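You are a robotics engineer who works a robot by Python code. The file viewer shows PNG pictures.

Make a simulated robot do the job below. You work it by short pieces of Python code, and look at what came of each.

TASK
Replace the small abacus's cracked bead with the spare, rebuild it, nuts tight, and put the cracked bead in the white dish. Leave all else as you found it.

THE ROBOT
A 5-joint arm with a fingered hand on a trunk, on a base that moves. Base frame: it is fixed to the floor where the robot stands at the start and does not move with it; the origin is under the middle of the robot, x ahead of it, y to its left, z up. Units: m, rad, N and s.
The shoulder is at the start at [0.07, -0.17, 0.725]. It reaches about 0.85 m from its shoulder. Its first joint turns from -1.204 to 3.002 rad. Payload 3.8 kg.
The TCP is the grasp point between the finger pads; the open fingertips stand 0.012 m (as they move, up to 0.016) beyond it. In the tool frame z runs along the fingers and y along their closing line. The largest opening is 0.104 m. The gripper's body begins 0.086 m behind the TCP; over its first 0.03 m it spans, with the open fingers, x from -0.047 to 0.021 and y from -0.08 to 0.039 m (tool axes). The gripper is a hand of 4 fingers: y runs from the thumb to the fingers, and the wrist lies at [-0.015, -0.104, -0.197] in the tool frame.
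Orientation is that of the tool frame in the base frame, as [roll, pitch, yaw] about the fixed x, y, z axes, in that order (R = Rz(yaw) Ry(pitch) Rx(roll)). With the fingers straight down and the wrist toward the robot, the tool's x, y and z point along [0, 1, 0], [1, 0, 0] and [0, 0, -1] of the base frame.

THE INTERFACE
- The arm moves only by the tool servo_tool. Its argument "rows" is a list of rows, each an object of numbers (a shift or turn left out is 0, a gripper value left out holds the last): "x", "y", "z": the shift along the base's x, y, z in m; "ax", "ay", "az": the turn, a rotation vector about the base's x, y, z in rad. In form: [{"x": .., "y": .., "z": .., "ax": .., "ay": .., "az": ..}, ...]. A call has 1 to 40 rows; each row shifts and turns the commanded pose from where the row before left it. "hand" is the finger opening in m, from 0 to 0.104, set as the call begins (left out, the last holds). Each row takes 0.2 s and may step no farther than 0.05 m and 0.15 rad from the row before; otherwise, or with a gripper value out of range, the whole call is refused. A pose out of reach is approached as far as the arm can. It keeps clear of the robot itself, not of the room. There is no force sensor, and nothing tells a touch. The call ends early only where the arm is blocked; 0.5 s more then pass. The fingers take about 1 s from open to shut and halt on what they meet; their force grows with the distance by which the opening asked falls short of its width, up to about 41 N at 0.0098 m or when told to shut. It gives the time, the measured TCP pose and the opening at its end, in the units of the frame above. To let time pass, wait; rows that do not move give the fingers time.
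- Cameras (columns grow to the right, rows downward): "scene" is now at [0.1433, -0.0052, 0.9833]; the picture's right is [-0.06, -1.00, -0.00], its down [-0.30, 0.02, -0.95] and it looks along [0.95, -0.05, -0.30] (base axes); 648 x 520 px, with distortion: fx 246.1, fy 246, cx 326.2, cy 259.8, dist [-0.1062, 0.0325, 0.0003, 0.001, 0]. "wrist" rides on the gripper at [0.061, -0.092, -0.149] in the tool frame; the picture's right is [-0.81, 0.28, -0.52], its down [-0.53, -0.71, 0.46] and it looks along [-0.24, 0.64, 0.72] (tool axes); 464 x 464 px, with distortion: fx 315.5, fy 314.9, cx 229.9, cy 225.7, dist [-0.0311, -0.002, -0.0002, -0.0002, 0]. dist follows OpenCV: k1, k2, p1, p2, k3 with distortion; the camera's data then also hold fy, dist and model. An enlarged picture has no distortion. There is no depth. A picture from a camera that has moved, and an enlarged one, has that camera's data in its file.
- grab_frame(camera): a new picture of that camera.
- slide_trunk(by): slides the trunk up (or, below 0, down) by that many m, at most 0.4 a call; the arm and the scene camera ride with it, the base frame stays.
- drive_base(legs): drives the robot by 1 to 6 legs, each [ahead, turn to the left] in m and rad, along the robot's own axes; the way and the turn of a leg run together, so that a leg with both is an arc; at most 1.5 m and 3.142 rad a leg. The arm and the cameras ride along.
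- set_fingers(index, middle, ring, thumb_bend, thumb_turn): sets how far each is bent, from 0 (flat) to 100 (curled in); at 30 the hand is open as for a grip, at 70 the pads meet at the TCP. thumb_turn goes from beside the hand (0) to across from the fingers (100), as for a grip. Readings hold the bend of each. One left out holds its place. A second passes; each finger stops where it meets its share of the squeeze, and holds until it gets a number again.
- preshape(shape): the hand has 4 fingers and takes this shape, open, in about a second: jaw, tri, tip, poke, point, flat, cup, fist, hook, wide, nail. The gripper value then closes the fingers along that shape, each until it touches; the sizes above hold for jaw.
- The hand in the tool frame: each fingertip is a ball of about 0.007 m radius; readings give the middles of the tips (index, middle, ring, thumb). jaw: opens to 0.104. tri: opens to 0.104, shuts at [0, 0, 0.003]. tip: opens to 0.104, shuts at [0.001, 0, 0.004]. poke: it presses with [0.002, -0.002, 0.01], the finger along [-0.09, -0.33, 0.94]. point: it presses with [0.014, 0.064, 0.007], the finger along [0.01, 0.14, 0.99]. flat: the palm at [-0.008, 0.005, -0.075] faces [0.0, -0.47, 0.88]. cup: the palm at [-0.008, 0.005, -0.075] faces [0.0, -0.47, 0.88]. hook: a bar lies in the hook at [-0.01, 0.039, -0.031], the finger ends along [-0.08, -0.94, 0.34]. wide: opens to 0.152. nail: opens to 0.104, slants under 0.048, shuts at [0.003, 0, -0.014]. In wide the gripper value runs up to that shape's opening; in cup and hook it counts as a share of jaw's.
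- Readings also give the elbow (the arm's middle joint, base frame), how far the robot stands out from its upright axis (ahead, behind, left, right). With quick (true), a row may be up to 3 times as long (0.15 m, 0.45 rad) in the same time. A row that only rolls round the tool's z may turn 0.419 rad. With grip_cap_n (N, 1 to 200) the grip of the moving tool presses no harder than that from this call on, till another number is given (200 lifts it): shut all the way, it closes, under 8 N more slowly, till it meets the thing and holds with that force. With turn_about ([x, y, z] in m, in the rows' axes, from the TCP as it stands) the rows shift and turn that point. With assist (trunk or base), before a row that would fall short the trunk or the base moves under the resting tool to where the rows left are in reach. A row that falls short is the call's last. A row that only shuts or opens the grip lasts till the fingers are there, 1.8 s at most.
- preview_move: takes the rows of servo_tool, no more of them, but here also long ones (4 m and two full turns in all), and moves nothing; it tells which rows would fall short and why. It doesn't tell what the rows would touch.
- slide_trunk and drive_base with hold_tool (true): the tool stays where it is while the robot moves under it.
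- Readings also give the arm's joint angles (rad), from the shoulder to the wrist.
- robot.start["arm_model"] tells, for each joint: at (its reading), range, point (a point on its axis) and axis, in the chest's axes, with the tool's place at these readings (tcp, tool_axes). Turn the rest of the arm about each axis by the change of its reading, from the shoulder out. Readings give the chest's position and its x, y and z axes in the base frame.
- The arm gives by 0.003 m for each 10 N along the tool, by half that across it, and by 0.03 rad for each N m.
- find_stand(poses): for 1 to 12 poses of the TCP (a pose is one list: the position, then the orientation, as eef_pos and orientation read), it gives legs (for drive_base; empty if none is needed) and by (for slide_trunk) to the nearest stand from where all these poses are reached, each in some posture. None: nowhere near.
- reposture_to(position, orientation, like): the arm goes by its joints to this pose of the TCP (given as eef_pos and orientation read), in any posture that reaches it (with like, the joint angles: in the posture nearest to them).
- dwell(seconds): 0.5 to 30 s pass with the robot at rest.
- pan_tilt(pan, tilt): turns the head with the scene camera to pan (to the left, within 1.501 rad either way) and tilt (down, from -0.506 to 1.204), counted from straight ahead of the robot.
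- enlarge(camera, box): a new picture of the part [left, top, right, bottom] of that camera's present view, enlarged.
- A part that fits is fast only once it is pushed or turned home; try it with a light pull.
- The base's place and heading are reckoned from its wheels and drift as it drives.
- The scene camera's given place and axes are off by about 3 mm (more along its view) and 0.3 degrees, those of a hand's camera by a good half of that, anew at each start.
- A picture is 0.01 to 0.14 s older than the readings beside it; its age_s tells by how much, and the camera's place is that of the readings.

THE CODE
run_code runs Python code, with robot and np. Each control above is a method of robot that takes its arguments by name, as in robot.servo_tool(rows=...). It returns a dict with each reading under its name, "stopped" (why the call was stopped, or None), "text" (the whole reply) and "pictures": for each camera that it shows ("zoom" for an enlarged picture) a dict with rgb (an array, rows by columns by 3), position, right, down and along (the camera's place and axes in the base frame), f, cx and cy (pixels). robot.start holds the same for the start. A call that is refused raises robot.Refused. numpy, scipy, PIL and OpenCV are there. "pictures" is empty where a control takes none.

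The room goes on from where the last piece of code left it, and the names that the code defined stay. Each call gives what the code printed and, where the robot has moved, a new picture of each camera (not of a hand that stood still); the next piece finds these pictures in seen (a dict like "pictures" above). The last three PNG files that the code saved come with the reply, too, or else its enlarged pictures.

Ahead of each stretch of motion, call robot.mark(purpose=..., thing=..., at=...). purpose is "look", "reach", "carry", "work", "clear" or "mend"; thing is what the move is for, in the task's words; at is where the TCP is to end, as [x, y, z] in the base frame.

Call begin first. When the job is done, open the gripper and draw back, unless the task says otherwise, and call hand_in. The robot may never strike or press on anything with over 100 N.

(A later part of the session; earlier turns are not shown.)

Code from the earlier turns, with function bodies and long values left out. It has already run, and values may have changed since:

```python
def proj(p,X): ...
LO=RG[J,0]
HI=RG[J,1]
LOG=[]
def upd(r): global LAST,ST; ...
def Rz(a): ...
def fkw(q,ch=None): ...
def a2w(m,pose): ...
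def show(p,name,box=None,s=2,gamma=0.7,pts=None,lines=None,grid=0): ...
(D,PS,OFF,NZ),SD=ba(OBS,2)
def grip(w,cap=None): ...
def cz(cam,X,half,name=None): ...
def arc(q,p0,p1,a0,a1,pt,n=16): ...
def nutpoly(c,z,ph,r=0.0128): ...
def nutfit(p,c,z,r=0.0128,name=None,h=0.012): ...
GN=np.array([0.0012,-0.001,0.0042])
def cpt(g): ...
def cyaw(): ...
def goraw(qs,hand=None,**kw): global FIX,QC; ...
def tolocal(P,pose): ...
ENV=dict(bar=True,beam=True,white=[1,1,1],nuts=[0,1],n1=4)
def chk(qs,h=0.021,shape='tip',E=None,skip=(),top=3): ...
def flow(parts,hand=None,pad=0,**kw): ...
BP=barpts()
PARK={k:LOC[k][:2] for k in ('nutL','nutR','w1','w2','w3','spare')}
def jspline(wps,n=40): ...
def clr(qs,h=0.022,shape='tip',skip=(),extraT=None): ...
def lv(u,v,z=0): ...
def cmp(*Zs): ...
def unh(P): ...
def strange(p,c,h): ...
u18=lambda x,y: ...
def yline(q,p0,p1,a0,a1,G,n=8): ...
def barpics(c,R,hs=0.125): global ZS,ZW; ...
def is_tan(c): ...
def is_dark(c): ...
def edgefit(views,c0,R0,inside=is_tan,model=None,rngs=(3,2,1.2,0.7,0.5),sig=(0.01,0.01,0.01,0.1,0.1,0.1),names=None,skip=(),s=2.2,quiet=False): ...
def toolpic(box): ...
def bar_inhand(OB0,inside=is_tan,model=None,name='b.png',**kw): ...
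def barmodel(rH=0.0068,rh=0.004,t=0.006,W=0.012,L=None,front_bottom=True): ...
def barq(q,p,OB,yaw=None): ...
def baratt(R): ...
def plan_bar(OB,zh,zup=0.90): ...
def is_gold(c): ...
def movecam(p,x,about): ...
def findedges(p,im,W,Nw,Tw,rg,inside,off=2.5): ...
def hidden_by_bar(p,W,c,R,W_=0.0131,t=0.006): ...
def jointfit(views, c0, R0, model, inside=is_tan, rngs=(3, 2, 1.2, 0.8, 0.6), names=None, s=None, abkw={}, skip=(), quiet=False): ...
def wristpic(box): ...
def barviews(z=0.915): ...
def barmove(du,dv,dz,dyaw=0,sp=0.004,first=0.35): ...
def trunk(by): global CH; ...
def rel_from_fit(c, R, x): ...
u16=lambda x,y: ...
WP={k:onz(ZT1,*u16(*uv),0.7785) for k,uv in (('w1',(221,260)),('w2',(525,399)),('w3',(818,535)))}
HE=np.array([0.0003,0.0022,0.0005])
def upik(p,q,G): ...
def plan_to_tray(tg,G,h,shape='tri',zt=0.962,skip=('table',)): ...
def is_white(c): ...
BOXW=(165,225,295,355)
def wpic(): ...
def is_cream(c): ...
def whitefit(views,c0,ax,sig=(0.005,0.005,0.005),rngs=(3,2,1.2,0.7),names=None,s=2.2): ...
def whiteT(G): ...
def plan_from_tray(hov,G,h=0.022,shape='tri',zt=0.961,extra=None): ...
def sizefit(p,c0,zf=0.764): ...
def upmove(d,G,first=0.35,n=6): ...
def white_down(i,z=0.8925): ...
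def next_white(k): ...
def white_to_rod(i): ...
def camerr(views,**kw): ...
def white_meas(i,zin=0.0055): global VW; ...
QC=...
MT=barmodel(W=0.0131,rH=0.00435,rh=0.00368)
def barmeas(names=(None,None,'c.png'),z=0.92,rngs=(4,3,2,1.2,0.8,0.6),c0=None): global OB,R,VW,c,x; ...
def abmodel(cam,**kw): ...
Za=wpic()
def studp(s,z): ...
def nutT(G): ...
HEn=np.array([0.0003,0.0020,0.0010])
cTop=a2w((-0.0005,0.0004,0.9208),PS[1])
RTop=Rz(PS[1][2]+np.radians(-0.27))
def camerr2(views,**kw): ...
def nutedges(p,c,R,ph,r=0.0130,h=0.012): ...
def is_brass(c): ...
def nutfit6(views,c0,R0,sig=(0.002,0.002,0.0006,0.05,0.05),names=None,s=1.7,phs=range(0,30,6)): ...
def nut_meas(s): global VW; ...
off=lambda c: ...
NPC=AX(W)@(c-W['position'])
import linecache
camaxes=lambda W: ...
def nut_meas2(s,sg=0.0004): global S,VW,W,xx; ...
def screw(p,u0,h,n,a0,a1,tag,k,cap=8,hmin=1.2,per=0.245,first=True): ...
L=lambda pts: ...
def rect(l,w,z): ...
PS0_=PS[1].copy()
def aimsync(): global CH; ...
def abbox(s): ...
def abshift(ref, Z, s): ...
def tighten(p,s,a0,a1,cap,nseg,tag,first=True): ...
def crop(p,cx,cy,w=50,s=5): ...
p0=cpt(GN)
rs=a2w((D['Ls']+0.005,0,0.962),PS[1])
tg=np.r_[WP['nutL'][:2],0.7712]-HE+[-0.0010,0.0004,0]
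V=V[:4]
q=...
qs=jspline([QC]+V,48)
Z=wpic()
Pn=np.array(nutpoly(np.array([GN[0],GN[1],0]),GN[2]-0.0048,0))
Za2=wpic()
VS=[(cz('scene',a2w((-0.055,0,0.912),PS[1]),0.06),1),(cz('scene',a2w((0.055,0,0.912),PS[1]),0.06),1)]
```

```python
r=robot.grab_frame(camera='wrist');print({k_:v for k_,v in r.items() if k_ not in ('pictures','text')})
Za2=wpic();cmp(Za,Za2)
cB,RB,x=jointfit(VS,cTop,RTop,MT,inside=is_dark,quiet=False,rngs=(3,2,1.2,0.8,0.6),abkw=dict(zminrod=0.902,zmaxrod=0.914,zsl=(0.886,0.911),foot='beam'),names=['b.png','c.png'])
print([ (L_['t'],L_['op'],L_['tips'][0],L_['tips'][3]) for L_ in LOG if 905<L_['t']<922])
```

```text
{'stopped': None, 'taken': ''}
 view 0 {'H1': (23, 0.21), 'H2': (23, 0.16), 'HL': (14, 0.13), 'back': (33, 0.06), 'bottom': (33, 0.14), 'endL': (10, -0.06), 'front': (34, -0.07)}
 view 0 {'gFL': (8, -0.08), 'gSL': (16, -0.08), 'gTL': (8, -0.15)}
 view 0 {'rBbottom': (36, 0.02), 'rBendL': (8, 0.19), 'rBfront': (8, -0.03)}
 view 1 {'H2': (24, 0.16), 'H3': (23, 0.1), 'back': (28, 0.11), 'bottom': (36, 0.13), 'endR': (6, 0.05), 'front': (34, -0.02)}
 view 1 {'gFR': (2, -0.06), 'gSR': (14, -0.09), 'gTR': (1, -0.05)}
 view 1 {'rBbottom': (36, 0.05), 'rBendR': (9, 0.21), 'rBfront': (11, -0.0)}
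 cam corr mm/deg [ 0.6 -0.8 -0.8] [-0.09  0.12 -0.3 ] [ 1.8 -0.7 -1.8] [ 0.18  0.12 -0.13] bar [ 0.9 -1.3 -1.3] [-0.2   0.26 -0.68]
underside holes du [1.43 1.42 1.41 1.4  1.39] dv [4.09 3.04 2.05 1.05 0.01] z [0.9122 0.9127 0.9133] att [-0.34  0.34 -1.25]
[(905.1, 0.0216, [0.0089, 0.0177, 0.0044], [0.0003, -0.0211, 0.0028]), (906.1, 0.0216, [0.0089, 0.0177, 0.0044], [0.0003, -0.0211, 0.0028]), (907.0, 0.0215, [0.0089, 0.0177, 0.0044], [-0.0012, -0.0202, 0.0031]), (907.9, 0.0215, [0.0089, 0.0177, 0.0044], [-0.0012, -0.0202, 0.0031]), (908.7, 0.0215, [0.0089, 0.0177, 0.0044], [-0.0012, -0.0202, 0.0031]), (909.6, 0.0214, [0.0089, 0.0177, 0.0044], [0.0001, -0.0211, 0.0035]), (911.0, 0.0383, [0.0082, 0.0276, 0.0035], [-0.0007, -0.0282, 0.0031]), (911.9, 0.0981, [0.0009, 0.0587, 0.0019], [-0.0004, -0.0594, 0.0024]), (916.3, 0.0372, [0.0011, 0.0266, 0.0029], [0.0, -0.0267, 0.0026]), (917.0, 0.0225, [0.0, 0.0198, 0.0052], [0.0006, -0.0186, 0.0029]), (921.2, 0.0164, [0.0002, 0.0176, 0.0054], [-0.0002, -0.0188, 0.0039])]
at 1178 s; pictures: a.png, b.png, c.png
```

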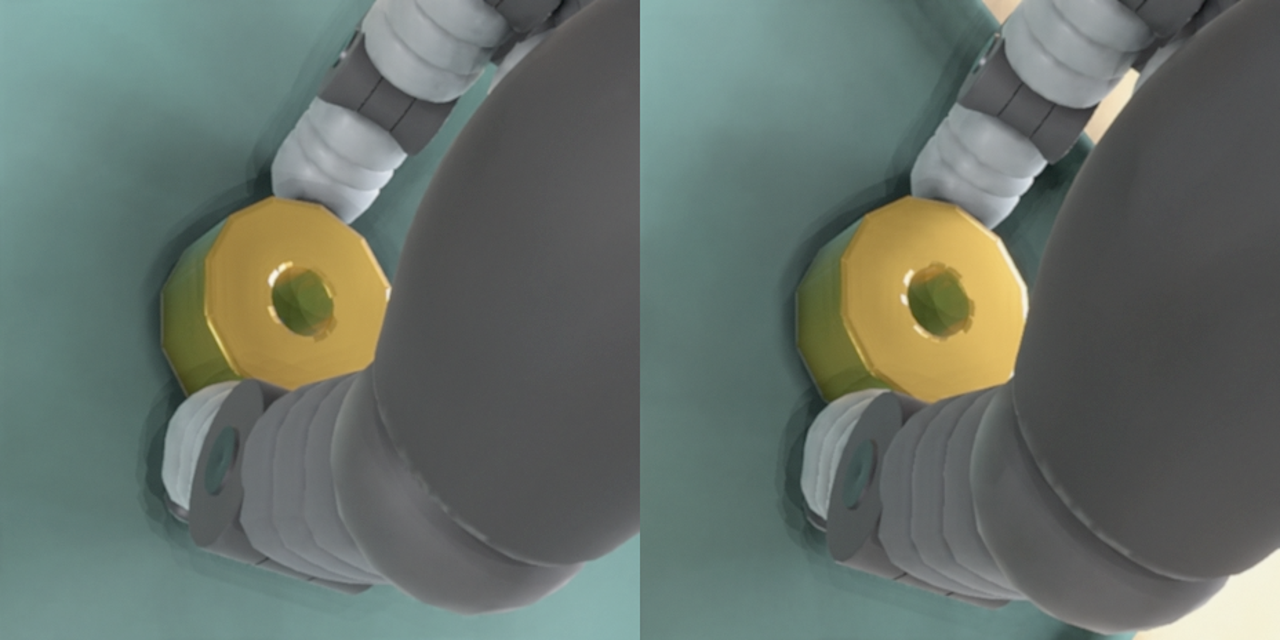

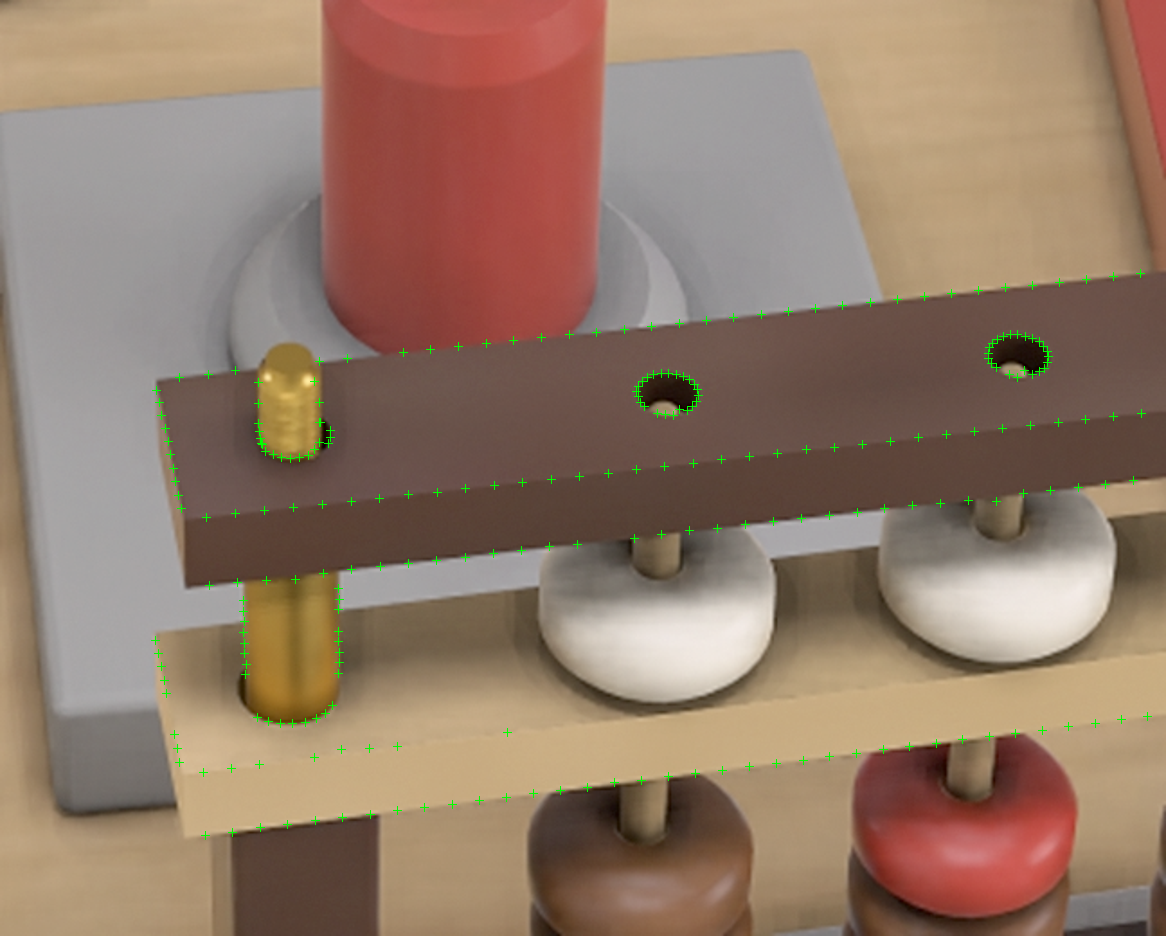

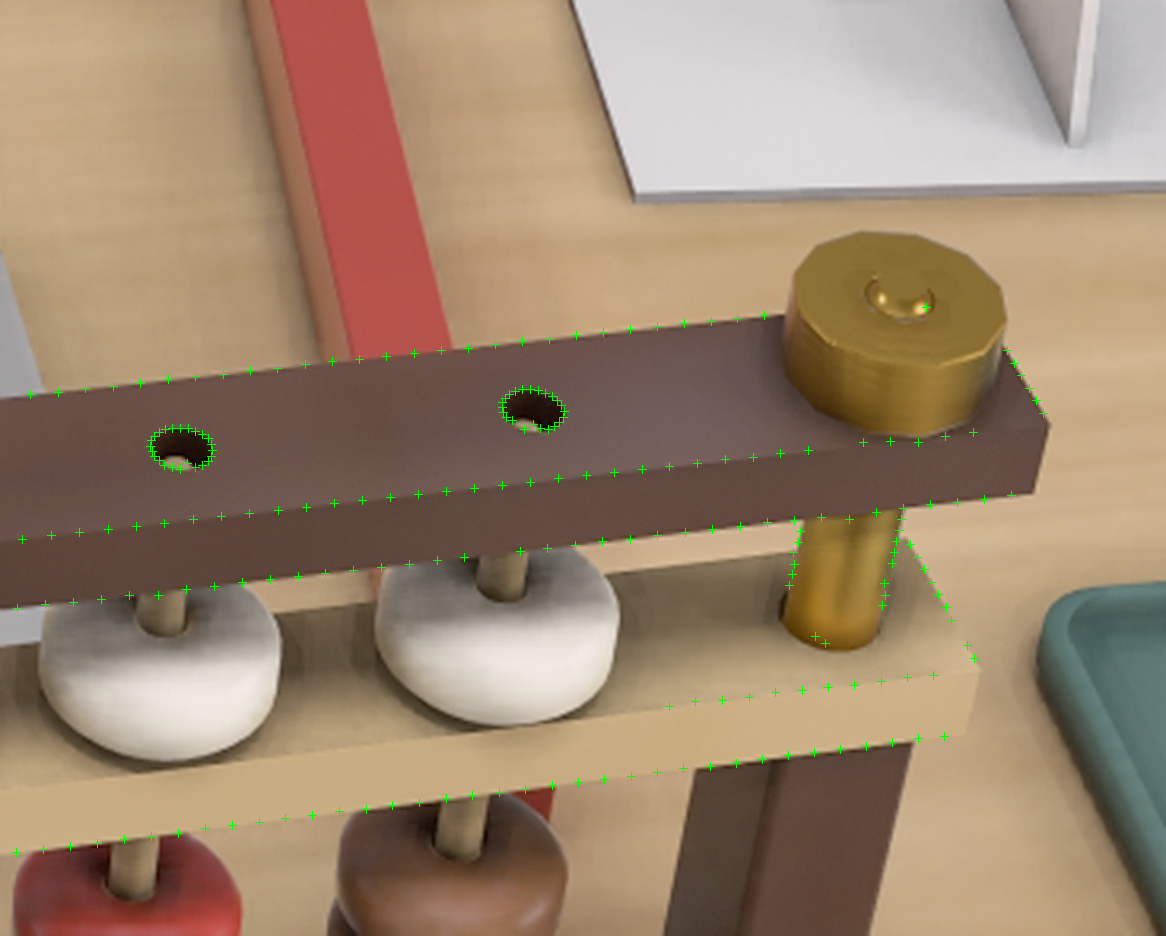

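```python
r=upd(robot.dwell(seconds=0.5));print(r['time'],r['opening'],r['bend'],r['fingertips'])
Za3=wpic();cmp(Za2,Za3)
```

```text
1178.8 0.0237 [62.0, 95.0, 97.0, 60.0, 100.0] [[0.0002, 0.017, 0.0047], [-0.0082, -0.0039, -0.0499], [-0.0244, -0.006, -0.057], [0.0003, -0.0216, 0.0026]]
at 1179 s; pictures: scene, wrist, a.png
```

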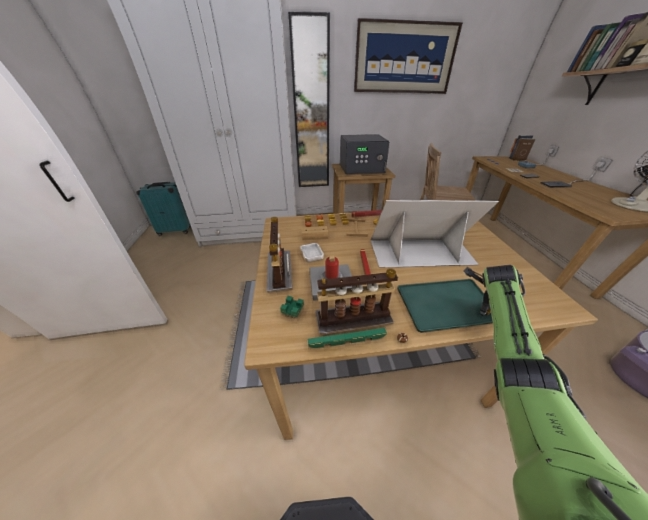

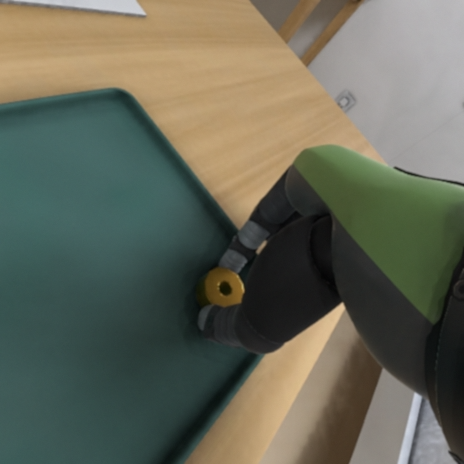

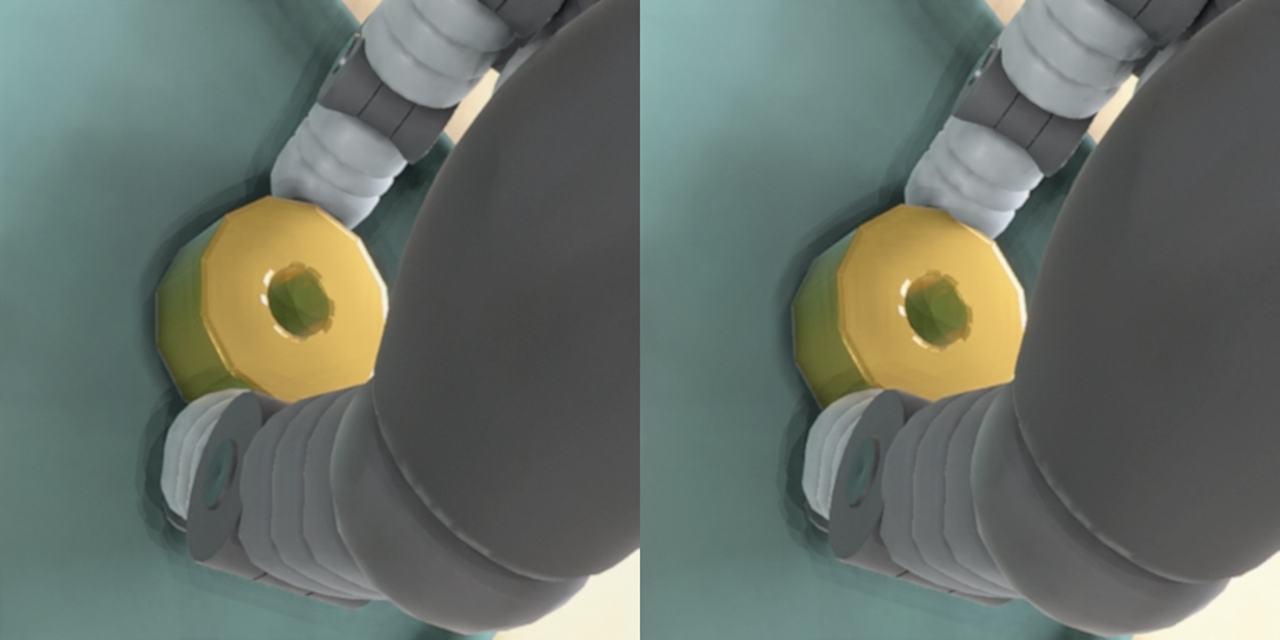

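```python
hov=studp(-1,0.9415+0.007+0.0072)-HEn+[0.0005,0.0003,0]
p0=cpt(GN);zt=0.968;rs=a2w((D['Ls']+0.005,0,zt),PS[1])
Wp=[p0+[0,0,0.02],p0+[0,0,0.05],np.r_[rs[:2]*0.2+p0[:2]*0.8,0.88],np.r_[rs[:2]*0.7+p0[:2]*0.3,zt-0.010],rs,a2w((0,0,zt),PS[1]),a2w((-D['Ls']+0.022,0,zt-0.002),PS[1])-HEn,hov+[0,0,0.005],hov]
V=[];q=QC
for p in Wp: q=upik(p,q,GN);V.append(q)
qs=jspline([QC]+V,60);c=clr(qs[4:],0.02,'tip',extraT=nutT(GN));print((c*1000).round(0),np.minimum(np.array(qs)-LO,HI-np.array(qs)).min().round(3));assert c.min()>0.003
for q in qs[::5]+qs[-1:]: P,R=fkw(q);print((P+R@GN).round(4),np.degrees(np.arccos(min(1,-R[2,2]))).round(1),np.degrees(np.arctan2(R[1,1],R[0,1])).round(1))
robot.mark(purpose='carry',thing='left nut',at=[float(v) for v in studp(-1,0.944)])
flow([(qs[:3],0.008),(qs[3:54],0.03),(qs[54:],0.006)]);print(LAST['fingertips'],cyaw())
Zb=wpic();cmp(Za3,Zb);show(cz('scene',studp(-1,0.945),0.035),'b.png',None,1.6,grid=50);show(wristpic((140,220,400,464)),'c.png',None,2.2)
```

```text
[ 24.  28.  34.  40.  45.  50.  56.  63.  70.  76.  83.  89.  96. 102. 109. 115. 123. 131. 139. 141. 142. 140. 127. 114. 103.  91.  81.  71.  61.
  50.  39.  30.  24.  21.  19.  20.  21.  24.  31.  34.  34.  34.  34.  34.  33.  33.  33.  32.  26.  21.  17.  14.  13.  11.   9.   6.] 0.082
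[ 0.6349 -0.487   0.7748] 0.0 -75.8
[ 0.6348 -0.4878  0.8005] 0.1 -77.0
[ 0.636  -0.4814  0.8283] 0.3 -77.4
[ 0.6474 -0.4484  0.8591] 0.3 -75.0
[ 0.6627 -0.4032  0.8927] 0.2 -70.6
[ 0.6877 -0.3295  0.9321] 0.3 -59.2
[ 0.709  -0.2582  0.9581] 0.0 -46.2
[ 0.7299 -0.1991  0.9657] 0.0 -34.8
[ 0.7447 -0.1382  0.9684] 0.0 -23.4
[ 0.752  -0.077   0.9683] 0.0 -12.2
[ 0.7594 -0.0219  0.9666] 0.0 -1.8
[0.7648 0.0196 0.9628] 0.1 6.1
[0.7664 0.028  0.9547] 0.0 7.7
t 1185.2 n 29 stop None p [0.7674 0.0253 0.9582] err [-0.2 -1.7 -0.7] bend [62.0, 97.0, 99.0, 61.0, 100.0] tip [0.0002, 0.017, 0.0047]
[[0.0002, 0.017, 0.0047], [-0.0076, -0.0039, -0.0535], [-0.0255, -0.0055, -0.0617], [-0.001, -0.0203, 0.0037]] 7.739367491635269
at 1185 s; pictures: scene, wrist, a.png, b.png, c.png
```

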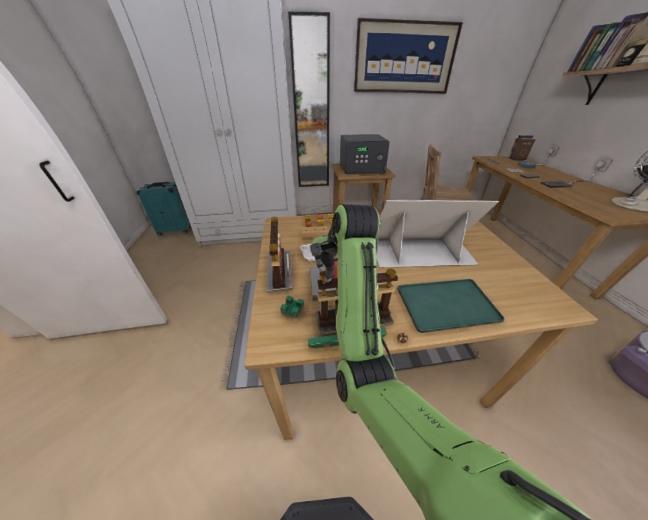

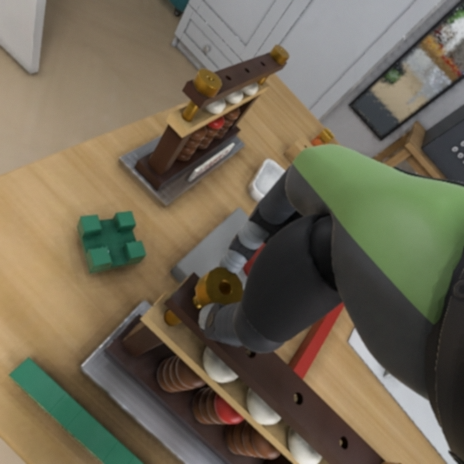

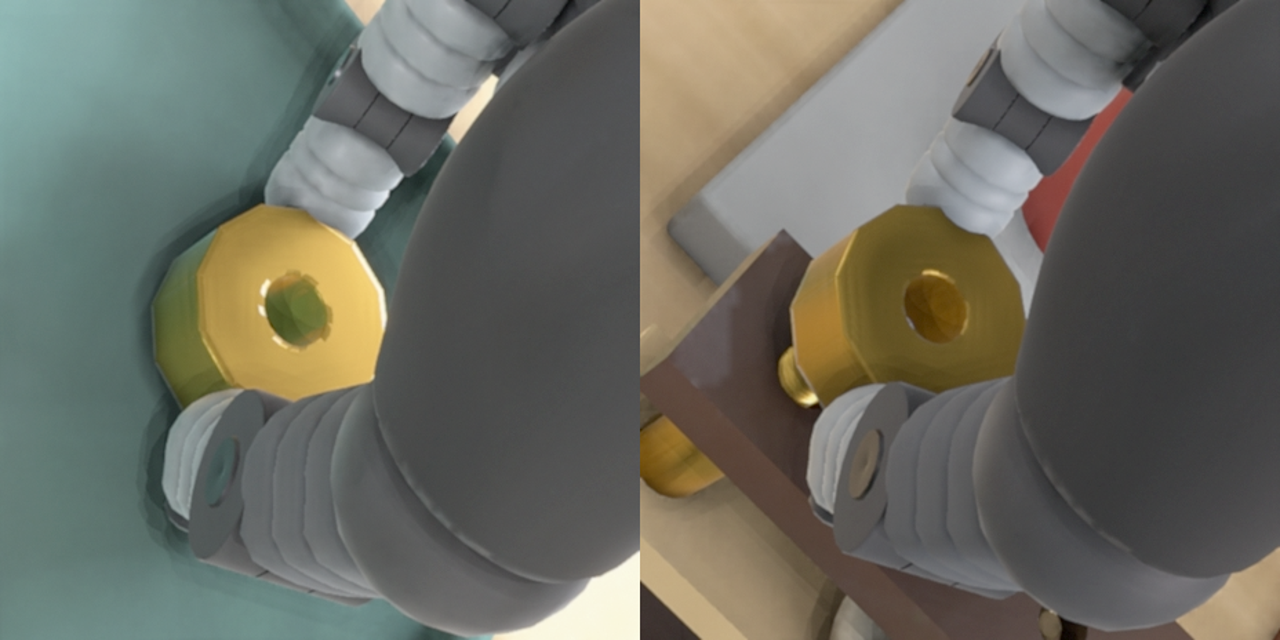

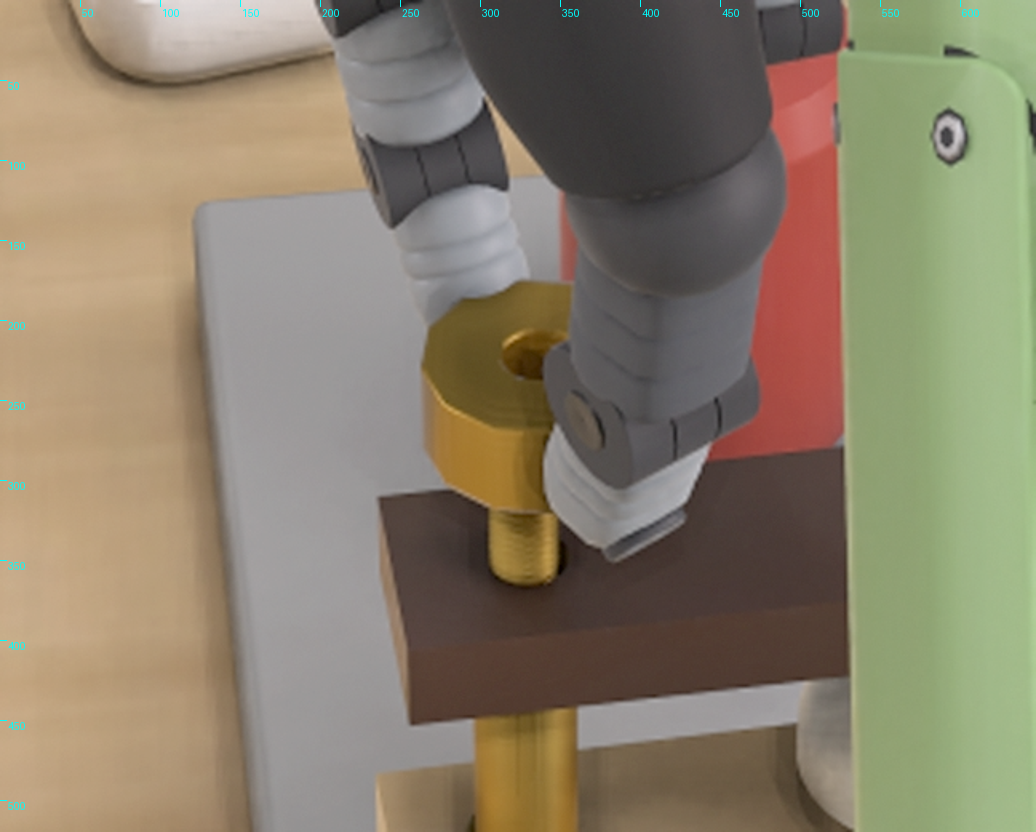

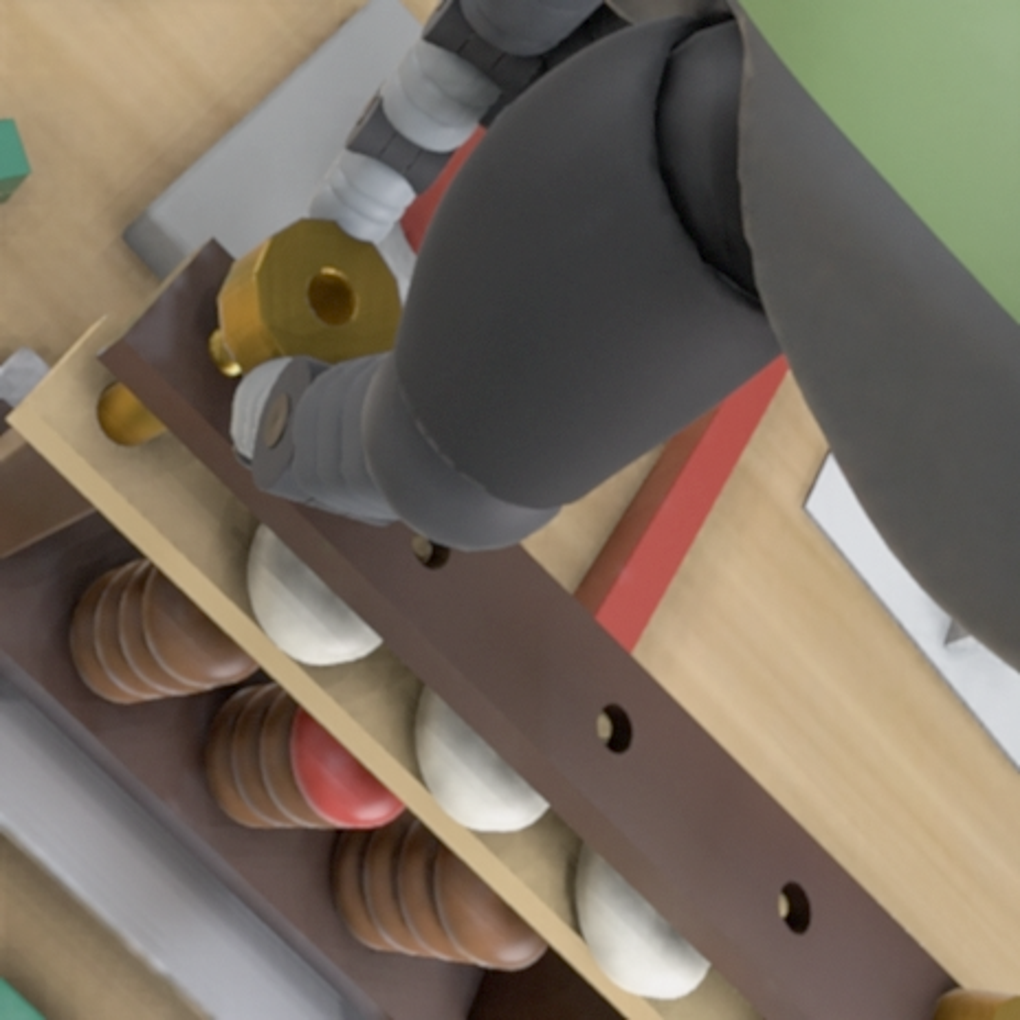

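```python
cTop0,RTop0=cTop.copy(),RTop.copy()
VW=[(wristpic((140,220,400,464)),0),(wristpic((130,240,250,360)),0),(cz('scene',a2w((-0.085,0,0.912),PS[1]),0.045),1),(cz('scene',a2w((0.085,0,0.912),PS[1]),0.045),1)]
cg=a2w((0.0009,0.0003,cTop0[2]),PS[1]);Rg=Rz(np.radians(-0.3))@RTop0
cB,RB,x=jointfit(VW,cg,Rg,MT,inside=is_dark,quiet=False,rngs=(4,3,2,1.2,0.8,0.6),abkw=dict(zminrod=0.902,zmaxrod=0.914,zsl=(0.886,0.911),foot='beam'),names=['a.png','b.png','c.png',None])
```

```text
view 0 {'H1': (14, 0.09), 'H2': (23, 0.11), 'H3': (21, 0.11), 'HL': (10, 0.29), 'back': (34, 0.19), 'bottom': (42, 0.2), 'endL': (10, -0.03), 'front': (16, 0.07)}
 view 0 {'gFL': (8, 0.04), 'gSL': (4, -0.07), 'gTL': (2, -0.07)}
 view 0 {'rBbottom': (47, -0.04), 'rBendL': (10, -0.44), 'rBfront': (11, 0.27)}
 view 1 {'H1': (6, -0.06), 'HL': (10, 0.33), 'back': (1, 0.49), 'bottom': (14, 0.0), 'endL': (10, 0.09), 'front': (9, -0.04)}
 view 1 {'gFL': (9, -0.06), 'gSL': (4, -0.25), 'gTL': (3, -0.37)}
 view 1 {'rBbottom': (12, 0.0), 'rBendL': (10, -0.16), 'rBfront': (12, 0.21)}
 view 2 {'HL': (13, 0.14), 'back': (8, -0.02), 'bottom': (14, 0.11), 'endL': (10, -0.0), 'front': (1, 0.1)}
 view 2 {'gFL': (8, -0.08), 'gSL': (15, -0.02), 'gTL': (7, -0.25)}
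 view 2 {'rBbottom': (15, 0.04), 'rBendL': (7, 0.19), 'rBfront': (11, 0.01)}
 view 3 {'back': (8, 0.05), 'bottom': (16, 0.08), 'endR': (6, 0.03), 'front': (12, -0.11)}
 view 3 {'gFR': (2, 0.06), 'gSR': (14, -0.05), 'gTR': (2, -0.09)}
 view 3 {'rBbottom': (14, 0.06), 'rBendR': (9, 0.19), 'rBfront': (12, 0.09)}
 cam corr mm/deg [ 1.6 -0.3 -1. ] [-0.09  0.61  0.09] [ 1.5 -0.7 -1.2] [ 0.25 -0.    0.01] bar [-0.8 -0.1 -0.2] [ 0.15 -0.02 -0.46]
underside holes du [1.2  1.19 1.19 1.18 1.17] dv [ 2.63  1.85  1.1   0.36 -0.42] z [0.9136 0.9137 0.9137] att [-0.03  0.59 -0.94]
at 1185 s; pictures: a.png, b.png, c.png
```

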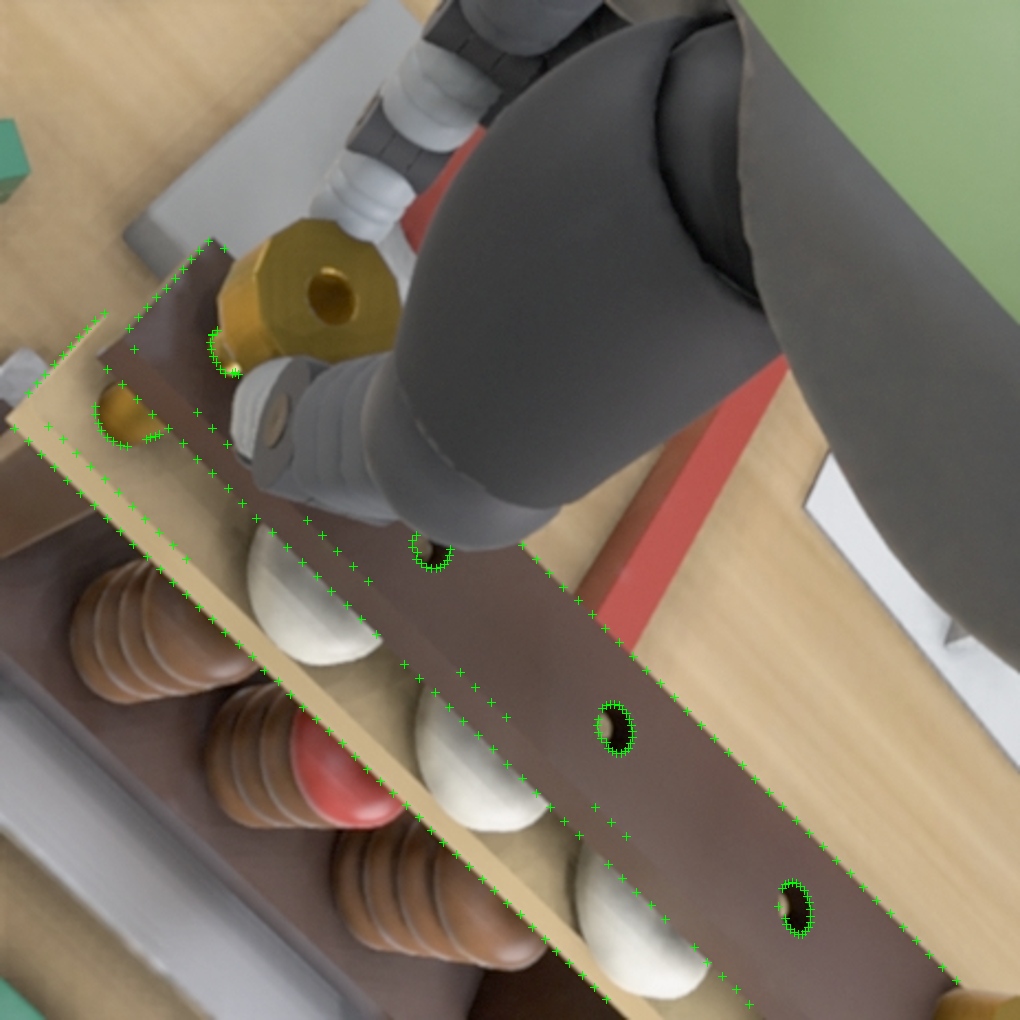

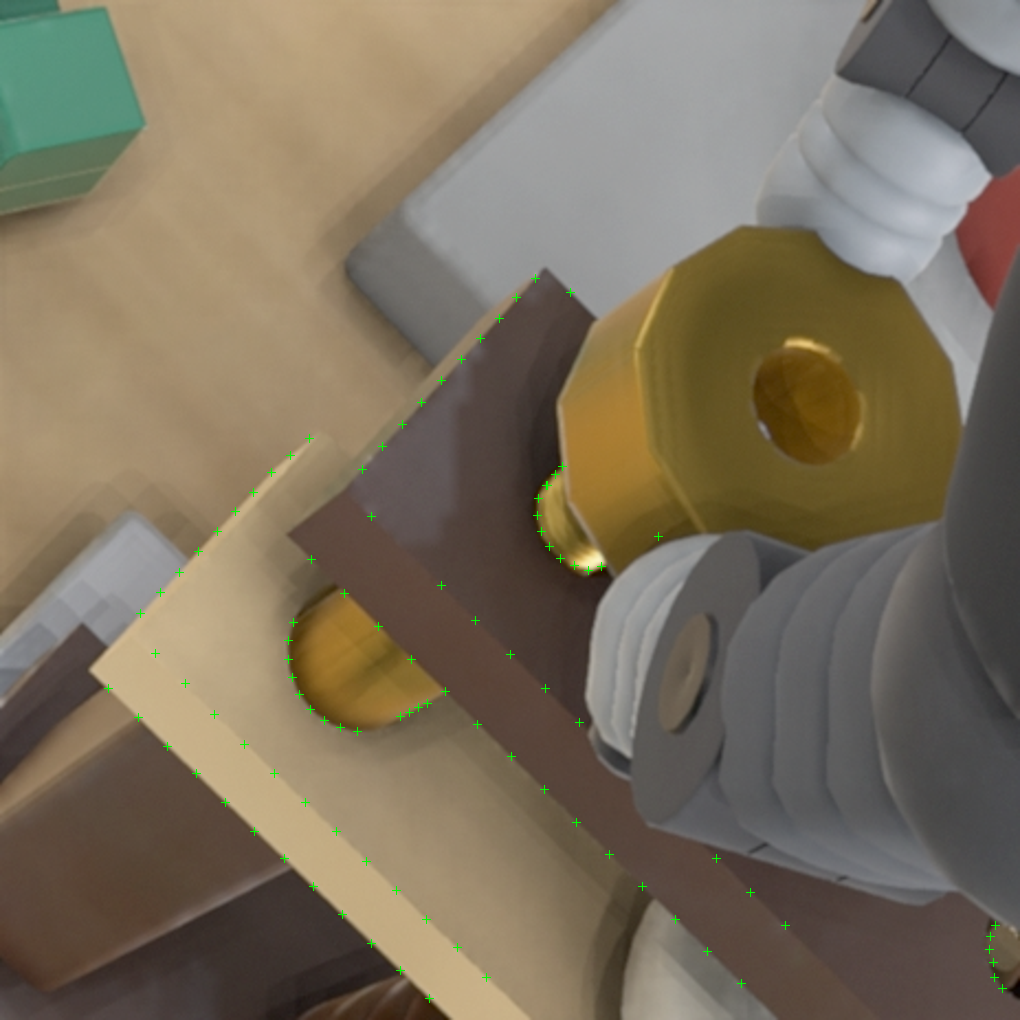

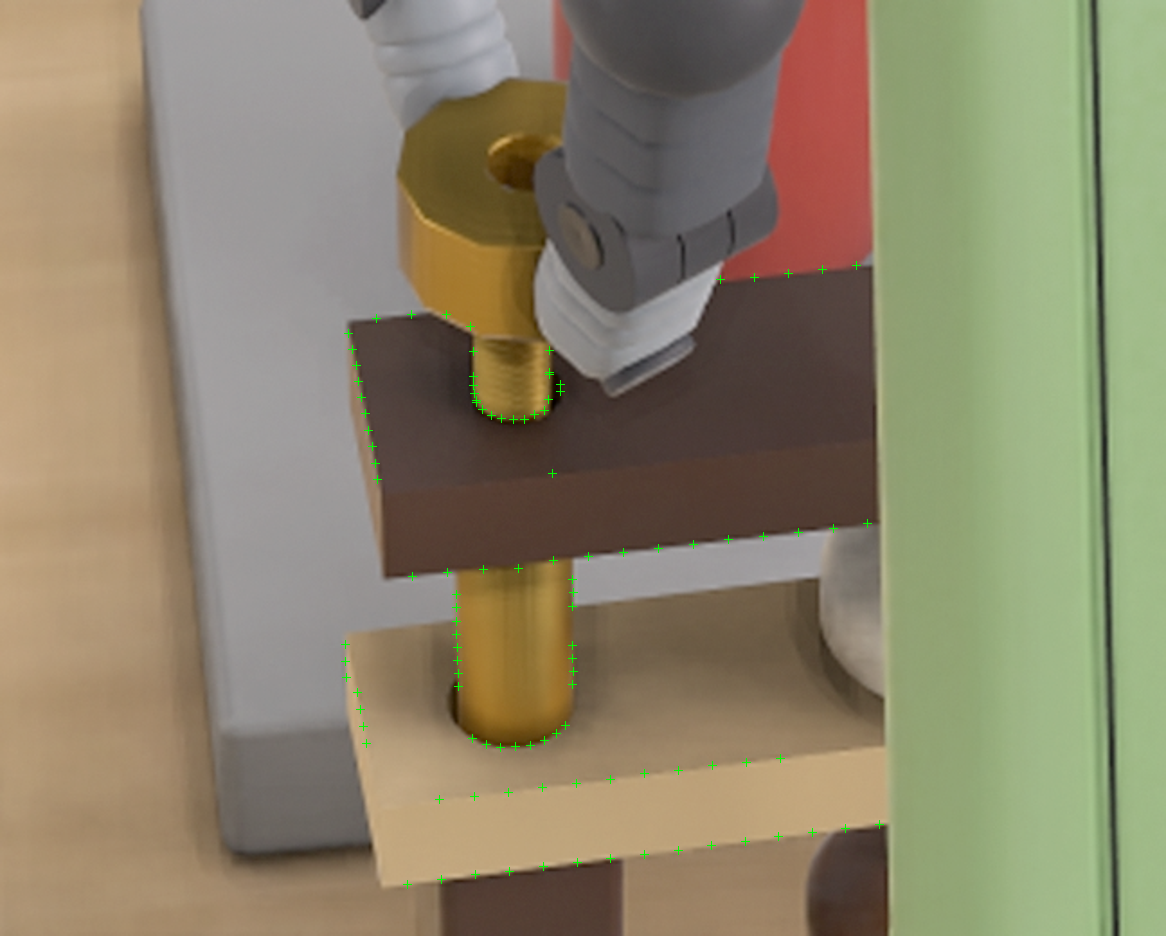

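```python
XB,NB,TB,KB=MT;hl=XB[KB=='HL'];print('hole r',np.linalg.norm(hl[:,:2]-hl[:,:2].mean(0),axis=1).mean(),BP['HL'])
about=a2w((0,0,0.92),PS[1]);W=movecam(wristpic(BOXW),x[:6],about);S=movecam(cz('scene',studp(-1,0.942),0.028),x[6:12],about)
hole=cB+RB@np.r_[BP['HL'][:2],0.006];loc=lambda c:(tolocal(np.array(c)[None],PS[1])[0]-tolocal(hole[None],PS[1])[0])*1000
c1=W['position']+NPC@camaxes(W);print('by hand',loc(c1-[0,0,0.006]).round(2))
for sg in (0.0005,0.003):
    c,R,ph,sc,n=nutfit6([W,S],c1-[0.0005,0,0.001],np.eye(3),sig=(sg,sg,sg,0.05,0.05));print(sg,'nut bottom rel. hole top',loc(c-0.006*R[:,2]).round(2),np.degrees(R[:2,2]).round(1),round(ph,1),sc,n,'in cam',(camaxes(W)@(c-W['position'])).round(4),NPC)
circ=lambda c,r,R=np.eye(3):np.array([c+R@[r*np.cos(a),r*np.sin(a),0] for a in np.linspace(0,2*np.pi,41)])
st=hole+lv(-0.0007,-0.0006,0)
a=np.radians(ph+30*np.arange(13));Vt=np.c_[0.013*np.cos(a),0.013*np.sin(a),np.full(13,0.006)]
for p_,nm,s_ in ((W,'a.png',2.4),(S,'b.png',2.0)):
    show(p_,nm,None,s_,lines=[proj(p_,circ(st,0.0037)),proj(p_,circ(st+[0,0,0.0135],0.0037)),proj(p_,c+Vt@R.T),proj(p_,c+(Vt*[1,1,-1])@R.T),proj(p_,circ(c+0.006*R[:,2],0.0042,R))])
```

```text
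hole r 0.004350000000000001 [0.     0.0935 0.0059]
by hand [ 1.2   2.11 20.03]
0.0005 nut bottom rel. hole top [ 0.94  0.72 18.01] [-2.9 -0.2] 26.2 22.2 42 in cam [-0.0063  0.0386  0.1869] [-0.0043  0.0369  0.1865]
0.003 nut bottom rel. hole top [ 1.45  1.18 17.28] [-1.1  1.9] 19.8 23.5 45 in cam [-0.0061  0.0388  0.1878] [-0.0043  0.0369  0.1865]
at 1185 s; pictures: a.png, b.png
```

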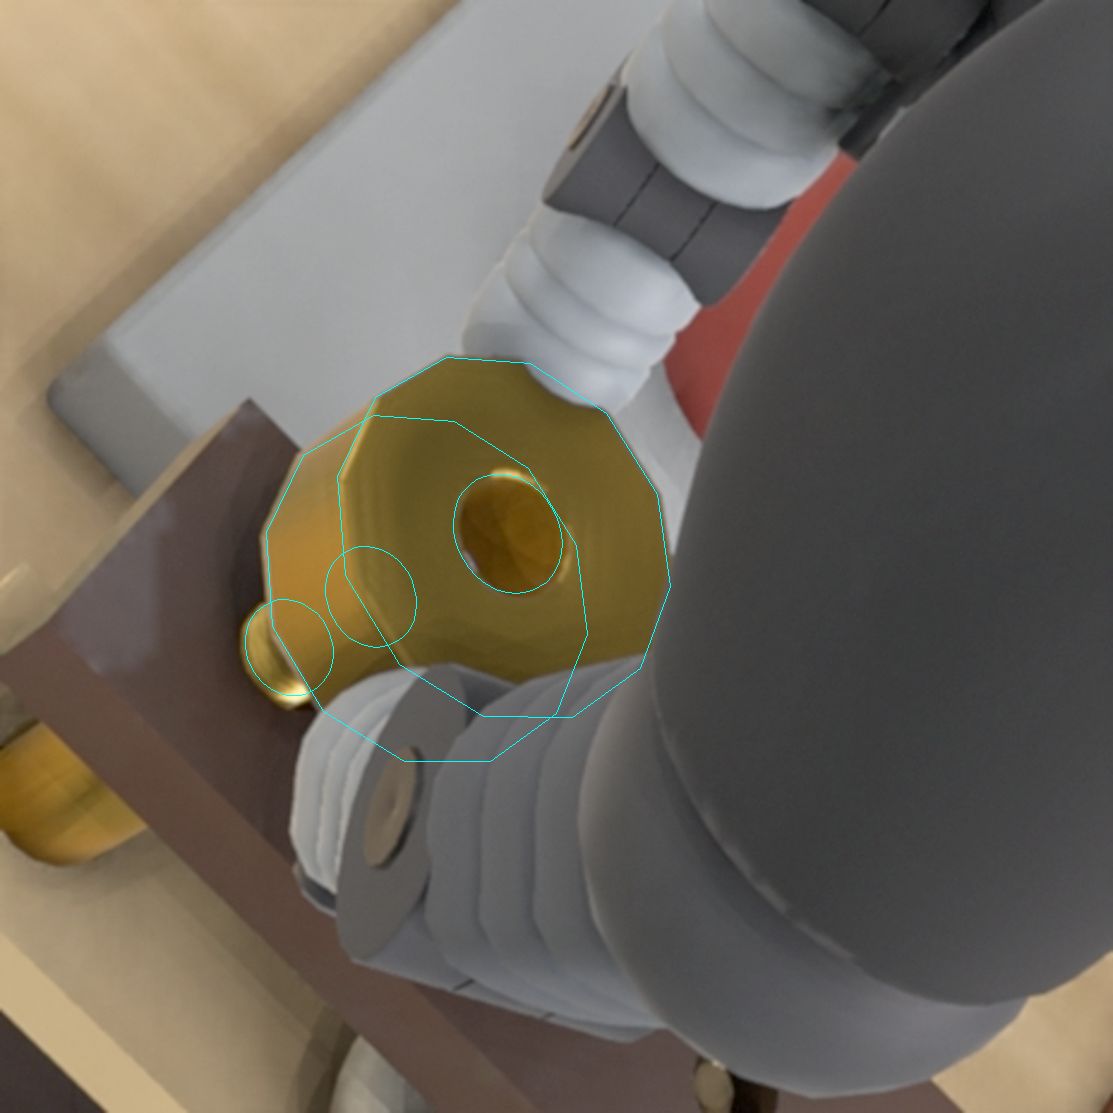

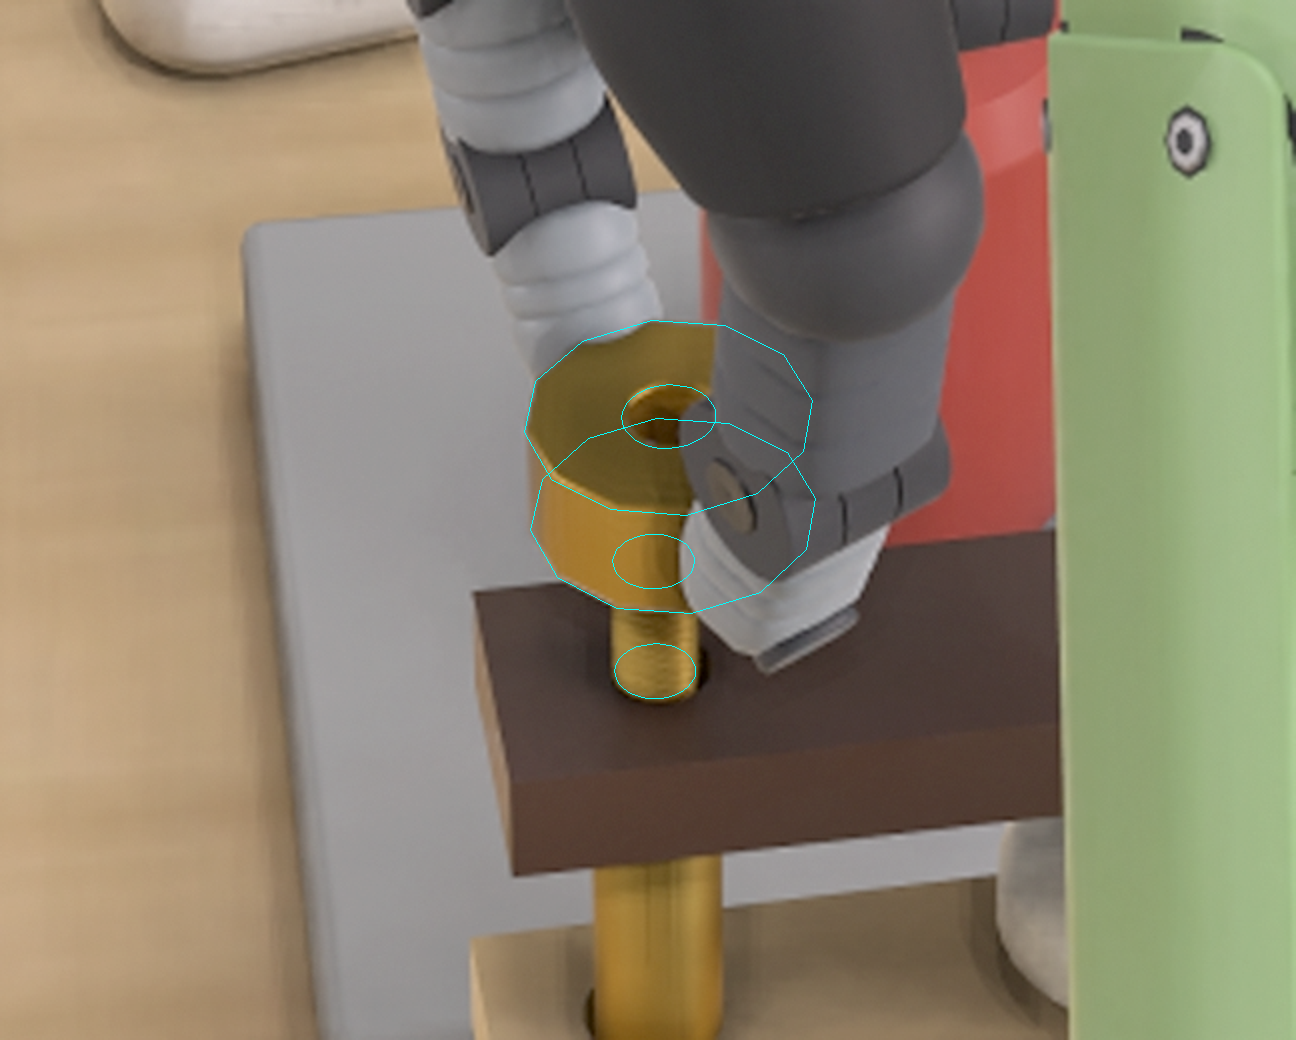

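```python
qs=upmove(lv(-0.0018,-0.0015,-0.0012),GN,first=0.7,n=3)
robot.mark(purpose='carry',thing='left nut',at=[float(a) for a in fkw(qs[-1])[0]])
r=goraw(qs)
cBL,RBL=cB.copy(),RB.copy();NPC=np.array([-0.0061,0.0388,0.1875])
def nutL_meas(sg=0.0007):
    global W,S,x
    VW=[(wristpic((140,220,400,464)),0),(wristpic((130,240,250,360)),0),(cz('scene',a2w((-0.085,0,0.912),PS[1]),0.045),1),(cz('scene',a2w((0.085,0,0.912),PS[1]),0.045),1)]
    cB,RB,x=jointfit(VW,cg,Rg,MT,inside=is_dark,quiet=True,rngs=(4,3,2,1.2,0.8,0.6),abkw=dict(zminrod=0.902,zmaxrod=0.914,zsl=(0.886,0.911),foot='beam'),names=[None,'c.png',None,None])
    W=movecam(wristpic(BOXW),x[:6],about);S=movecam(cz('scene',studp(-1,0.942),0.028),x[6:12],about)
    hole=cB+RB@np.r_[BP['HL'][:2],0.006];st=hole+lv(-0.00065,-0.0005,0);loc=lambda c:(tolocal(np.array(c)[None],PS[1])[0]-tolocal(st[None],PS[1])[0])*1000-[0,0,14.7]
    c1=W['position']+NPC@camaxes(W);print('cam corr',(x[:12]*1000).round(1),'by hand',loc(c1-[0,0,0.006]).round(2))
    for sg_ in (0.003,sg):
        c,R,ph,sc,n=nutfit6([W,S],c1,np.eye(3),sig=(sg_,sg_,sg_,0.05,0.05),phs=(14,20,26));print(sg_,'nut bottom off stud top',loc(c-0.006*R[:,2]).round(2),np.degrees(R[:2,2]).round(1),round(ph,1),sc,n,'in cam',(camaxes(W)@(c-W['position'])).round(4))
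    a=np.radians(ph+30*np.arange(13));Vt=np.c_[0.013*np.cos(a),0.013*np.sin(a),np.full(13,0.006)]
    for p_,nm,s_ in ((W,'a.png',2.2),(S,'b.png',1.8)):
        show(p_,nm,None,s_,lines=[proj(p_,circ(st,0.0037)),proj(p_,circ(st+[0,0,0.0135],0.0037)),proj(p_,c+Vt@R.T),proj(p_,c+(Vt*[1,1,-1])@R.T),proj(p_,circ(c+0.006*R[:,2],0.0042,R))])
nutL_meas()
```

```text
t 1186.3 n 3 stop None p [0.7676 0.0273 0.9584] err [ 1.3 -1.6  0.7] bend [62.0, 97.0, 99.0, 61.0, 100.0] tip [0.0002, 0.017, 0.0047]
underside holes du [1.22 1.21 1.21 1.2  1.2 ] dv [ 2.39  1.62  0.88  0.14 -0.64] z [0.9139 0.9139 0.9138] att [ 0.02  0.48 -0.93]
cam corr [ 1.4 -0.6 -0.1  1.1  6.5 -3.7  1.1 -0.6 -0.9  6.1 -1.5  1.7] by hand [0.54 0.27 2.51]
0.003 nut bottom off stud top [ 0.13 -0.61  3.1 ] [-0.4  1.9] 19.1 21.8 42 in cam [-0.0067  0.0386  0.1864]
0.0007 nut bottom off stud top [0.18 0.12 2.59] [-1.4  1.6] 19.0 22.4 43 in cam [-0.0066  0.0386  0.1872]
at 1186 s; pictures: scene, wrist, c.png, a.png, b.png
```

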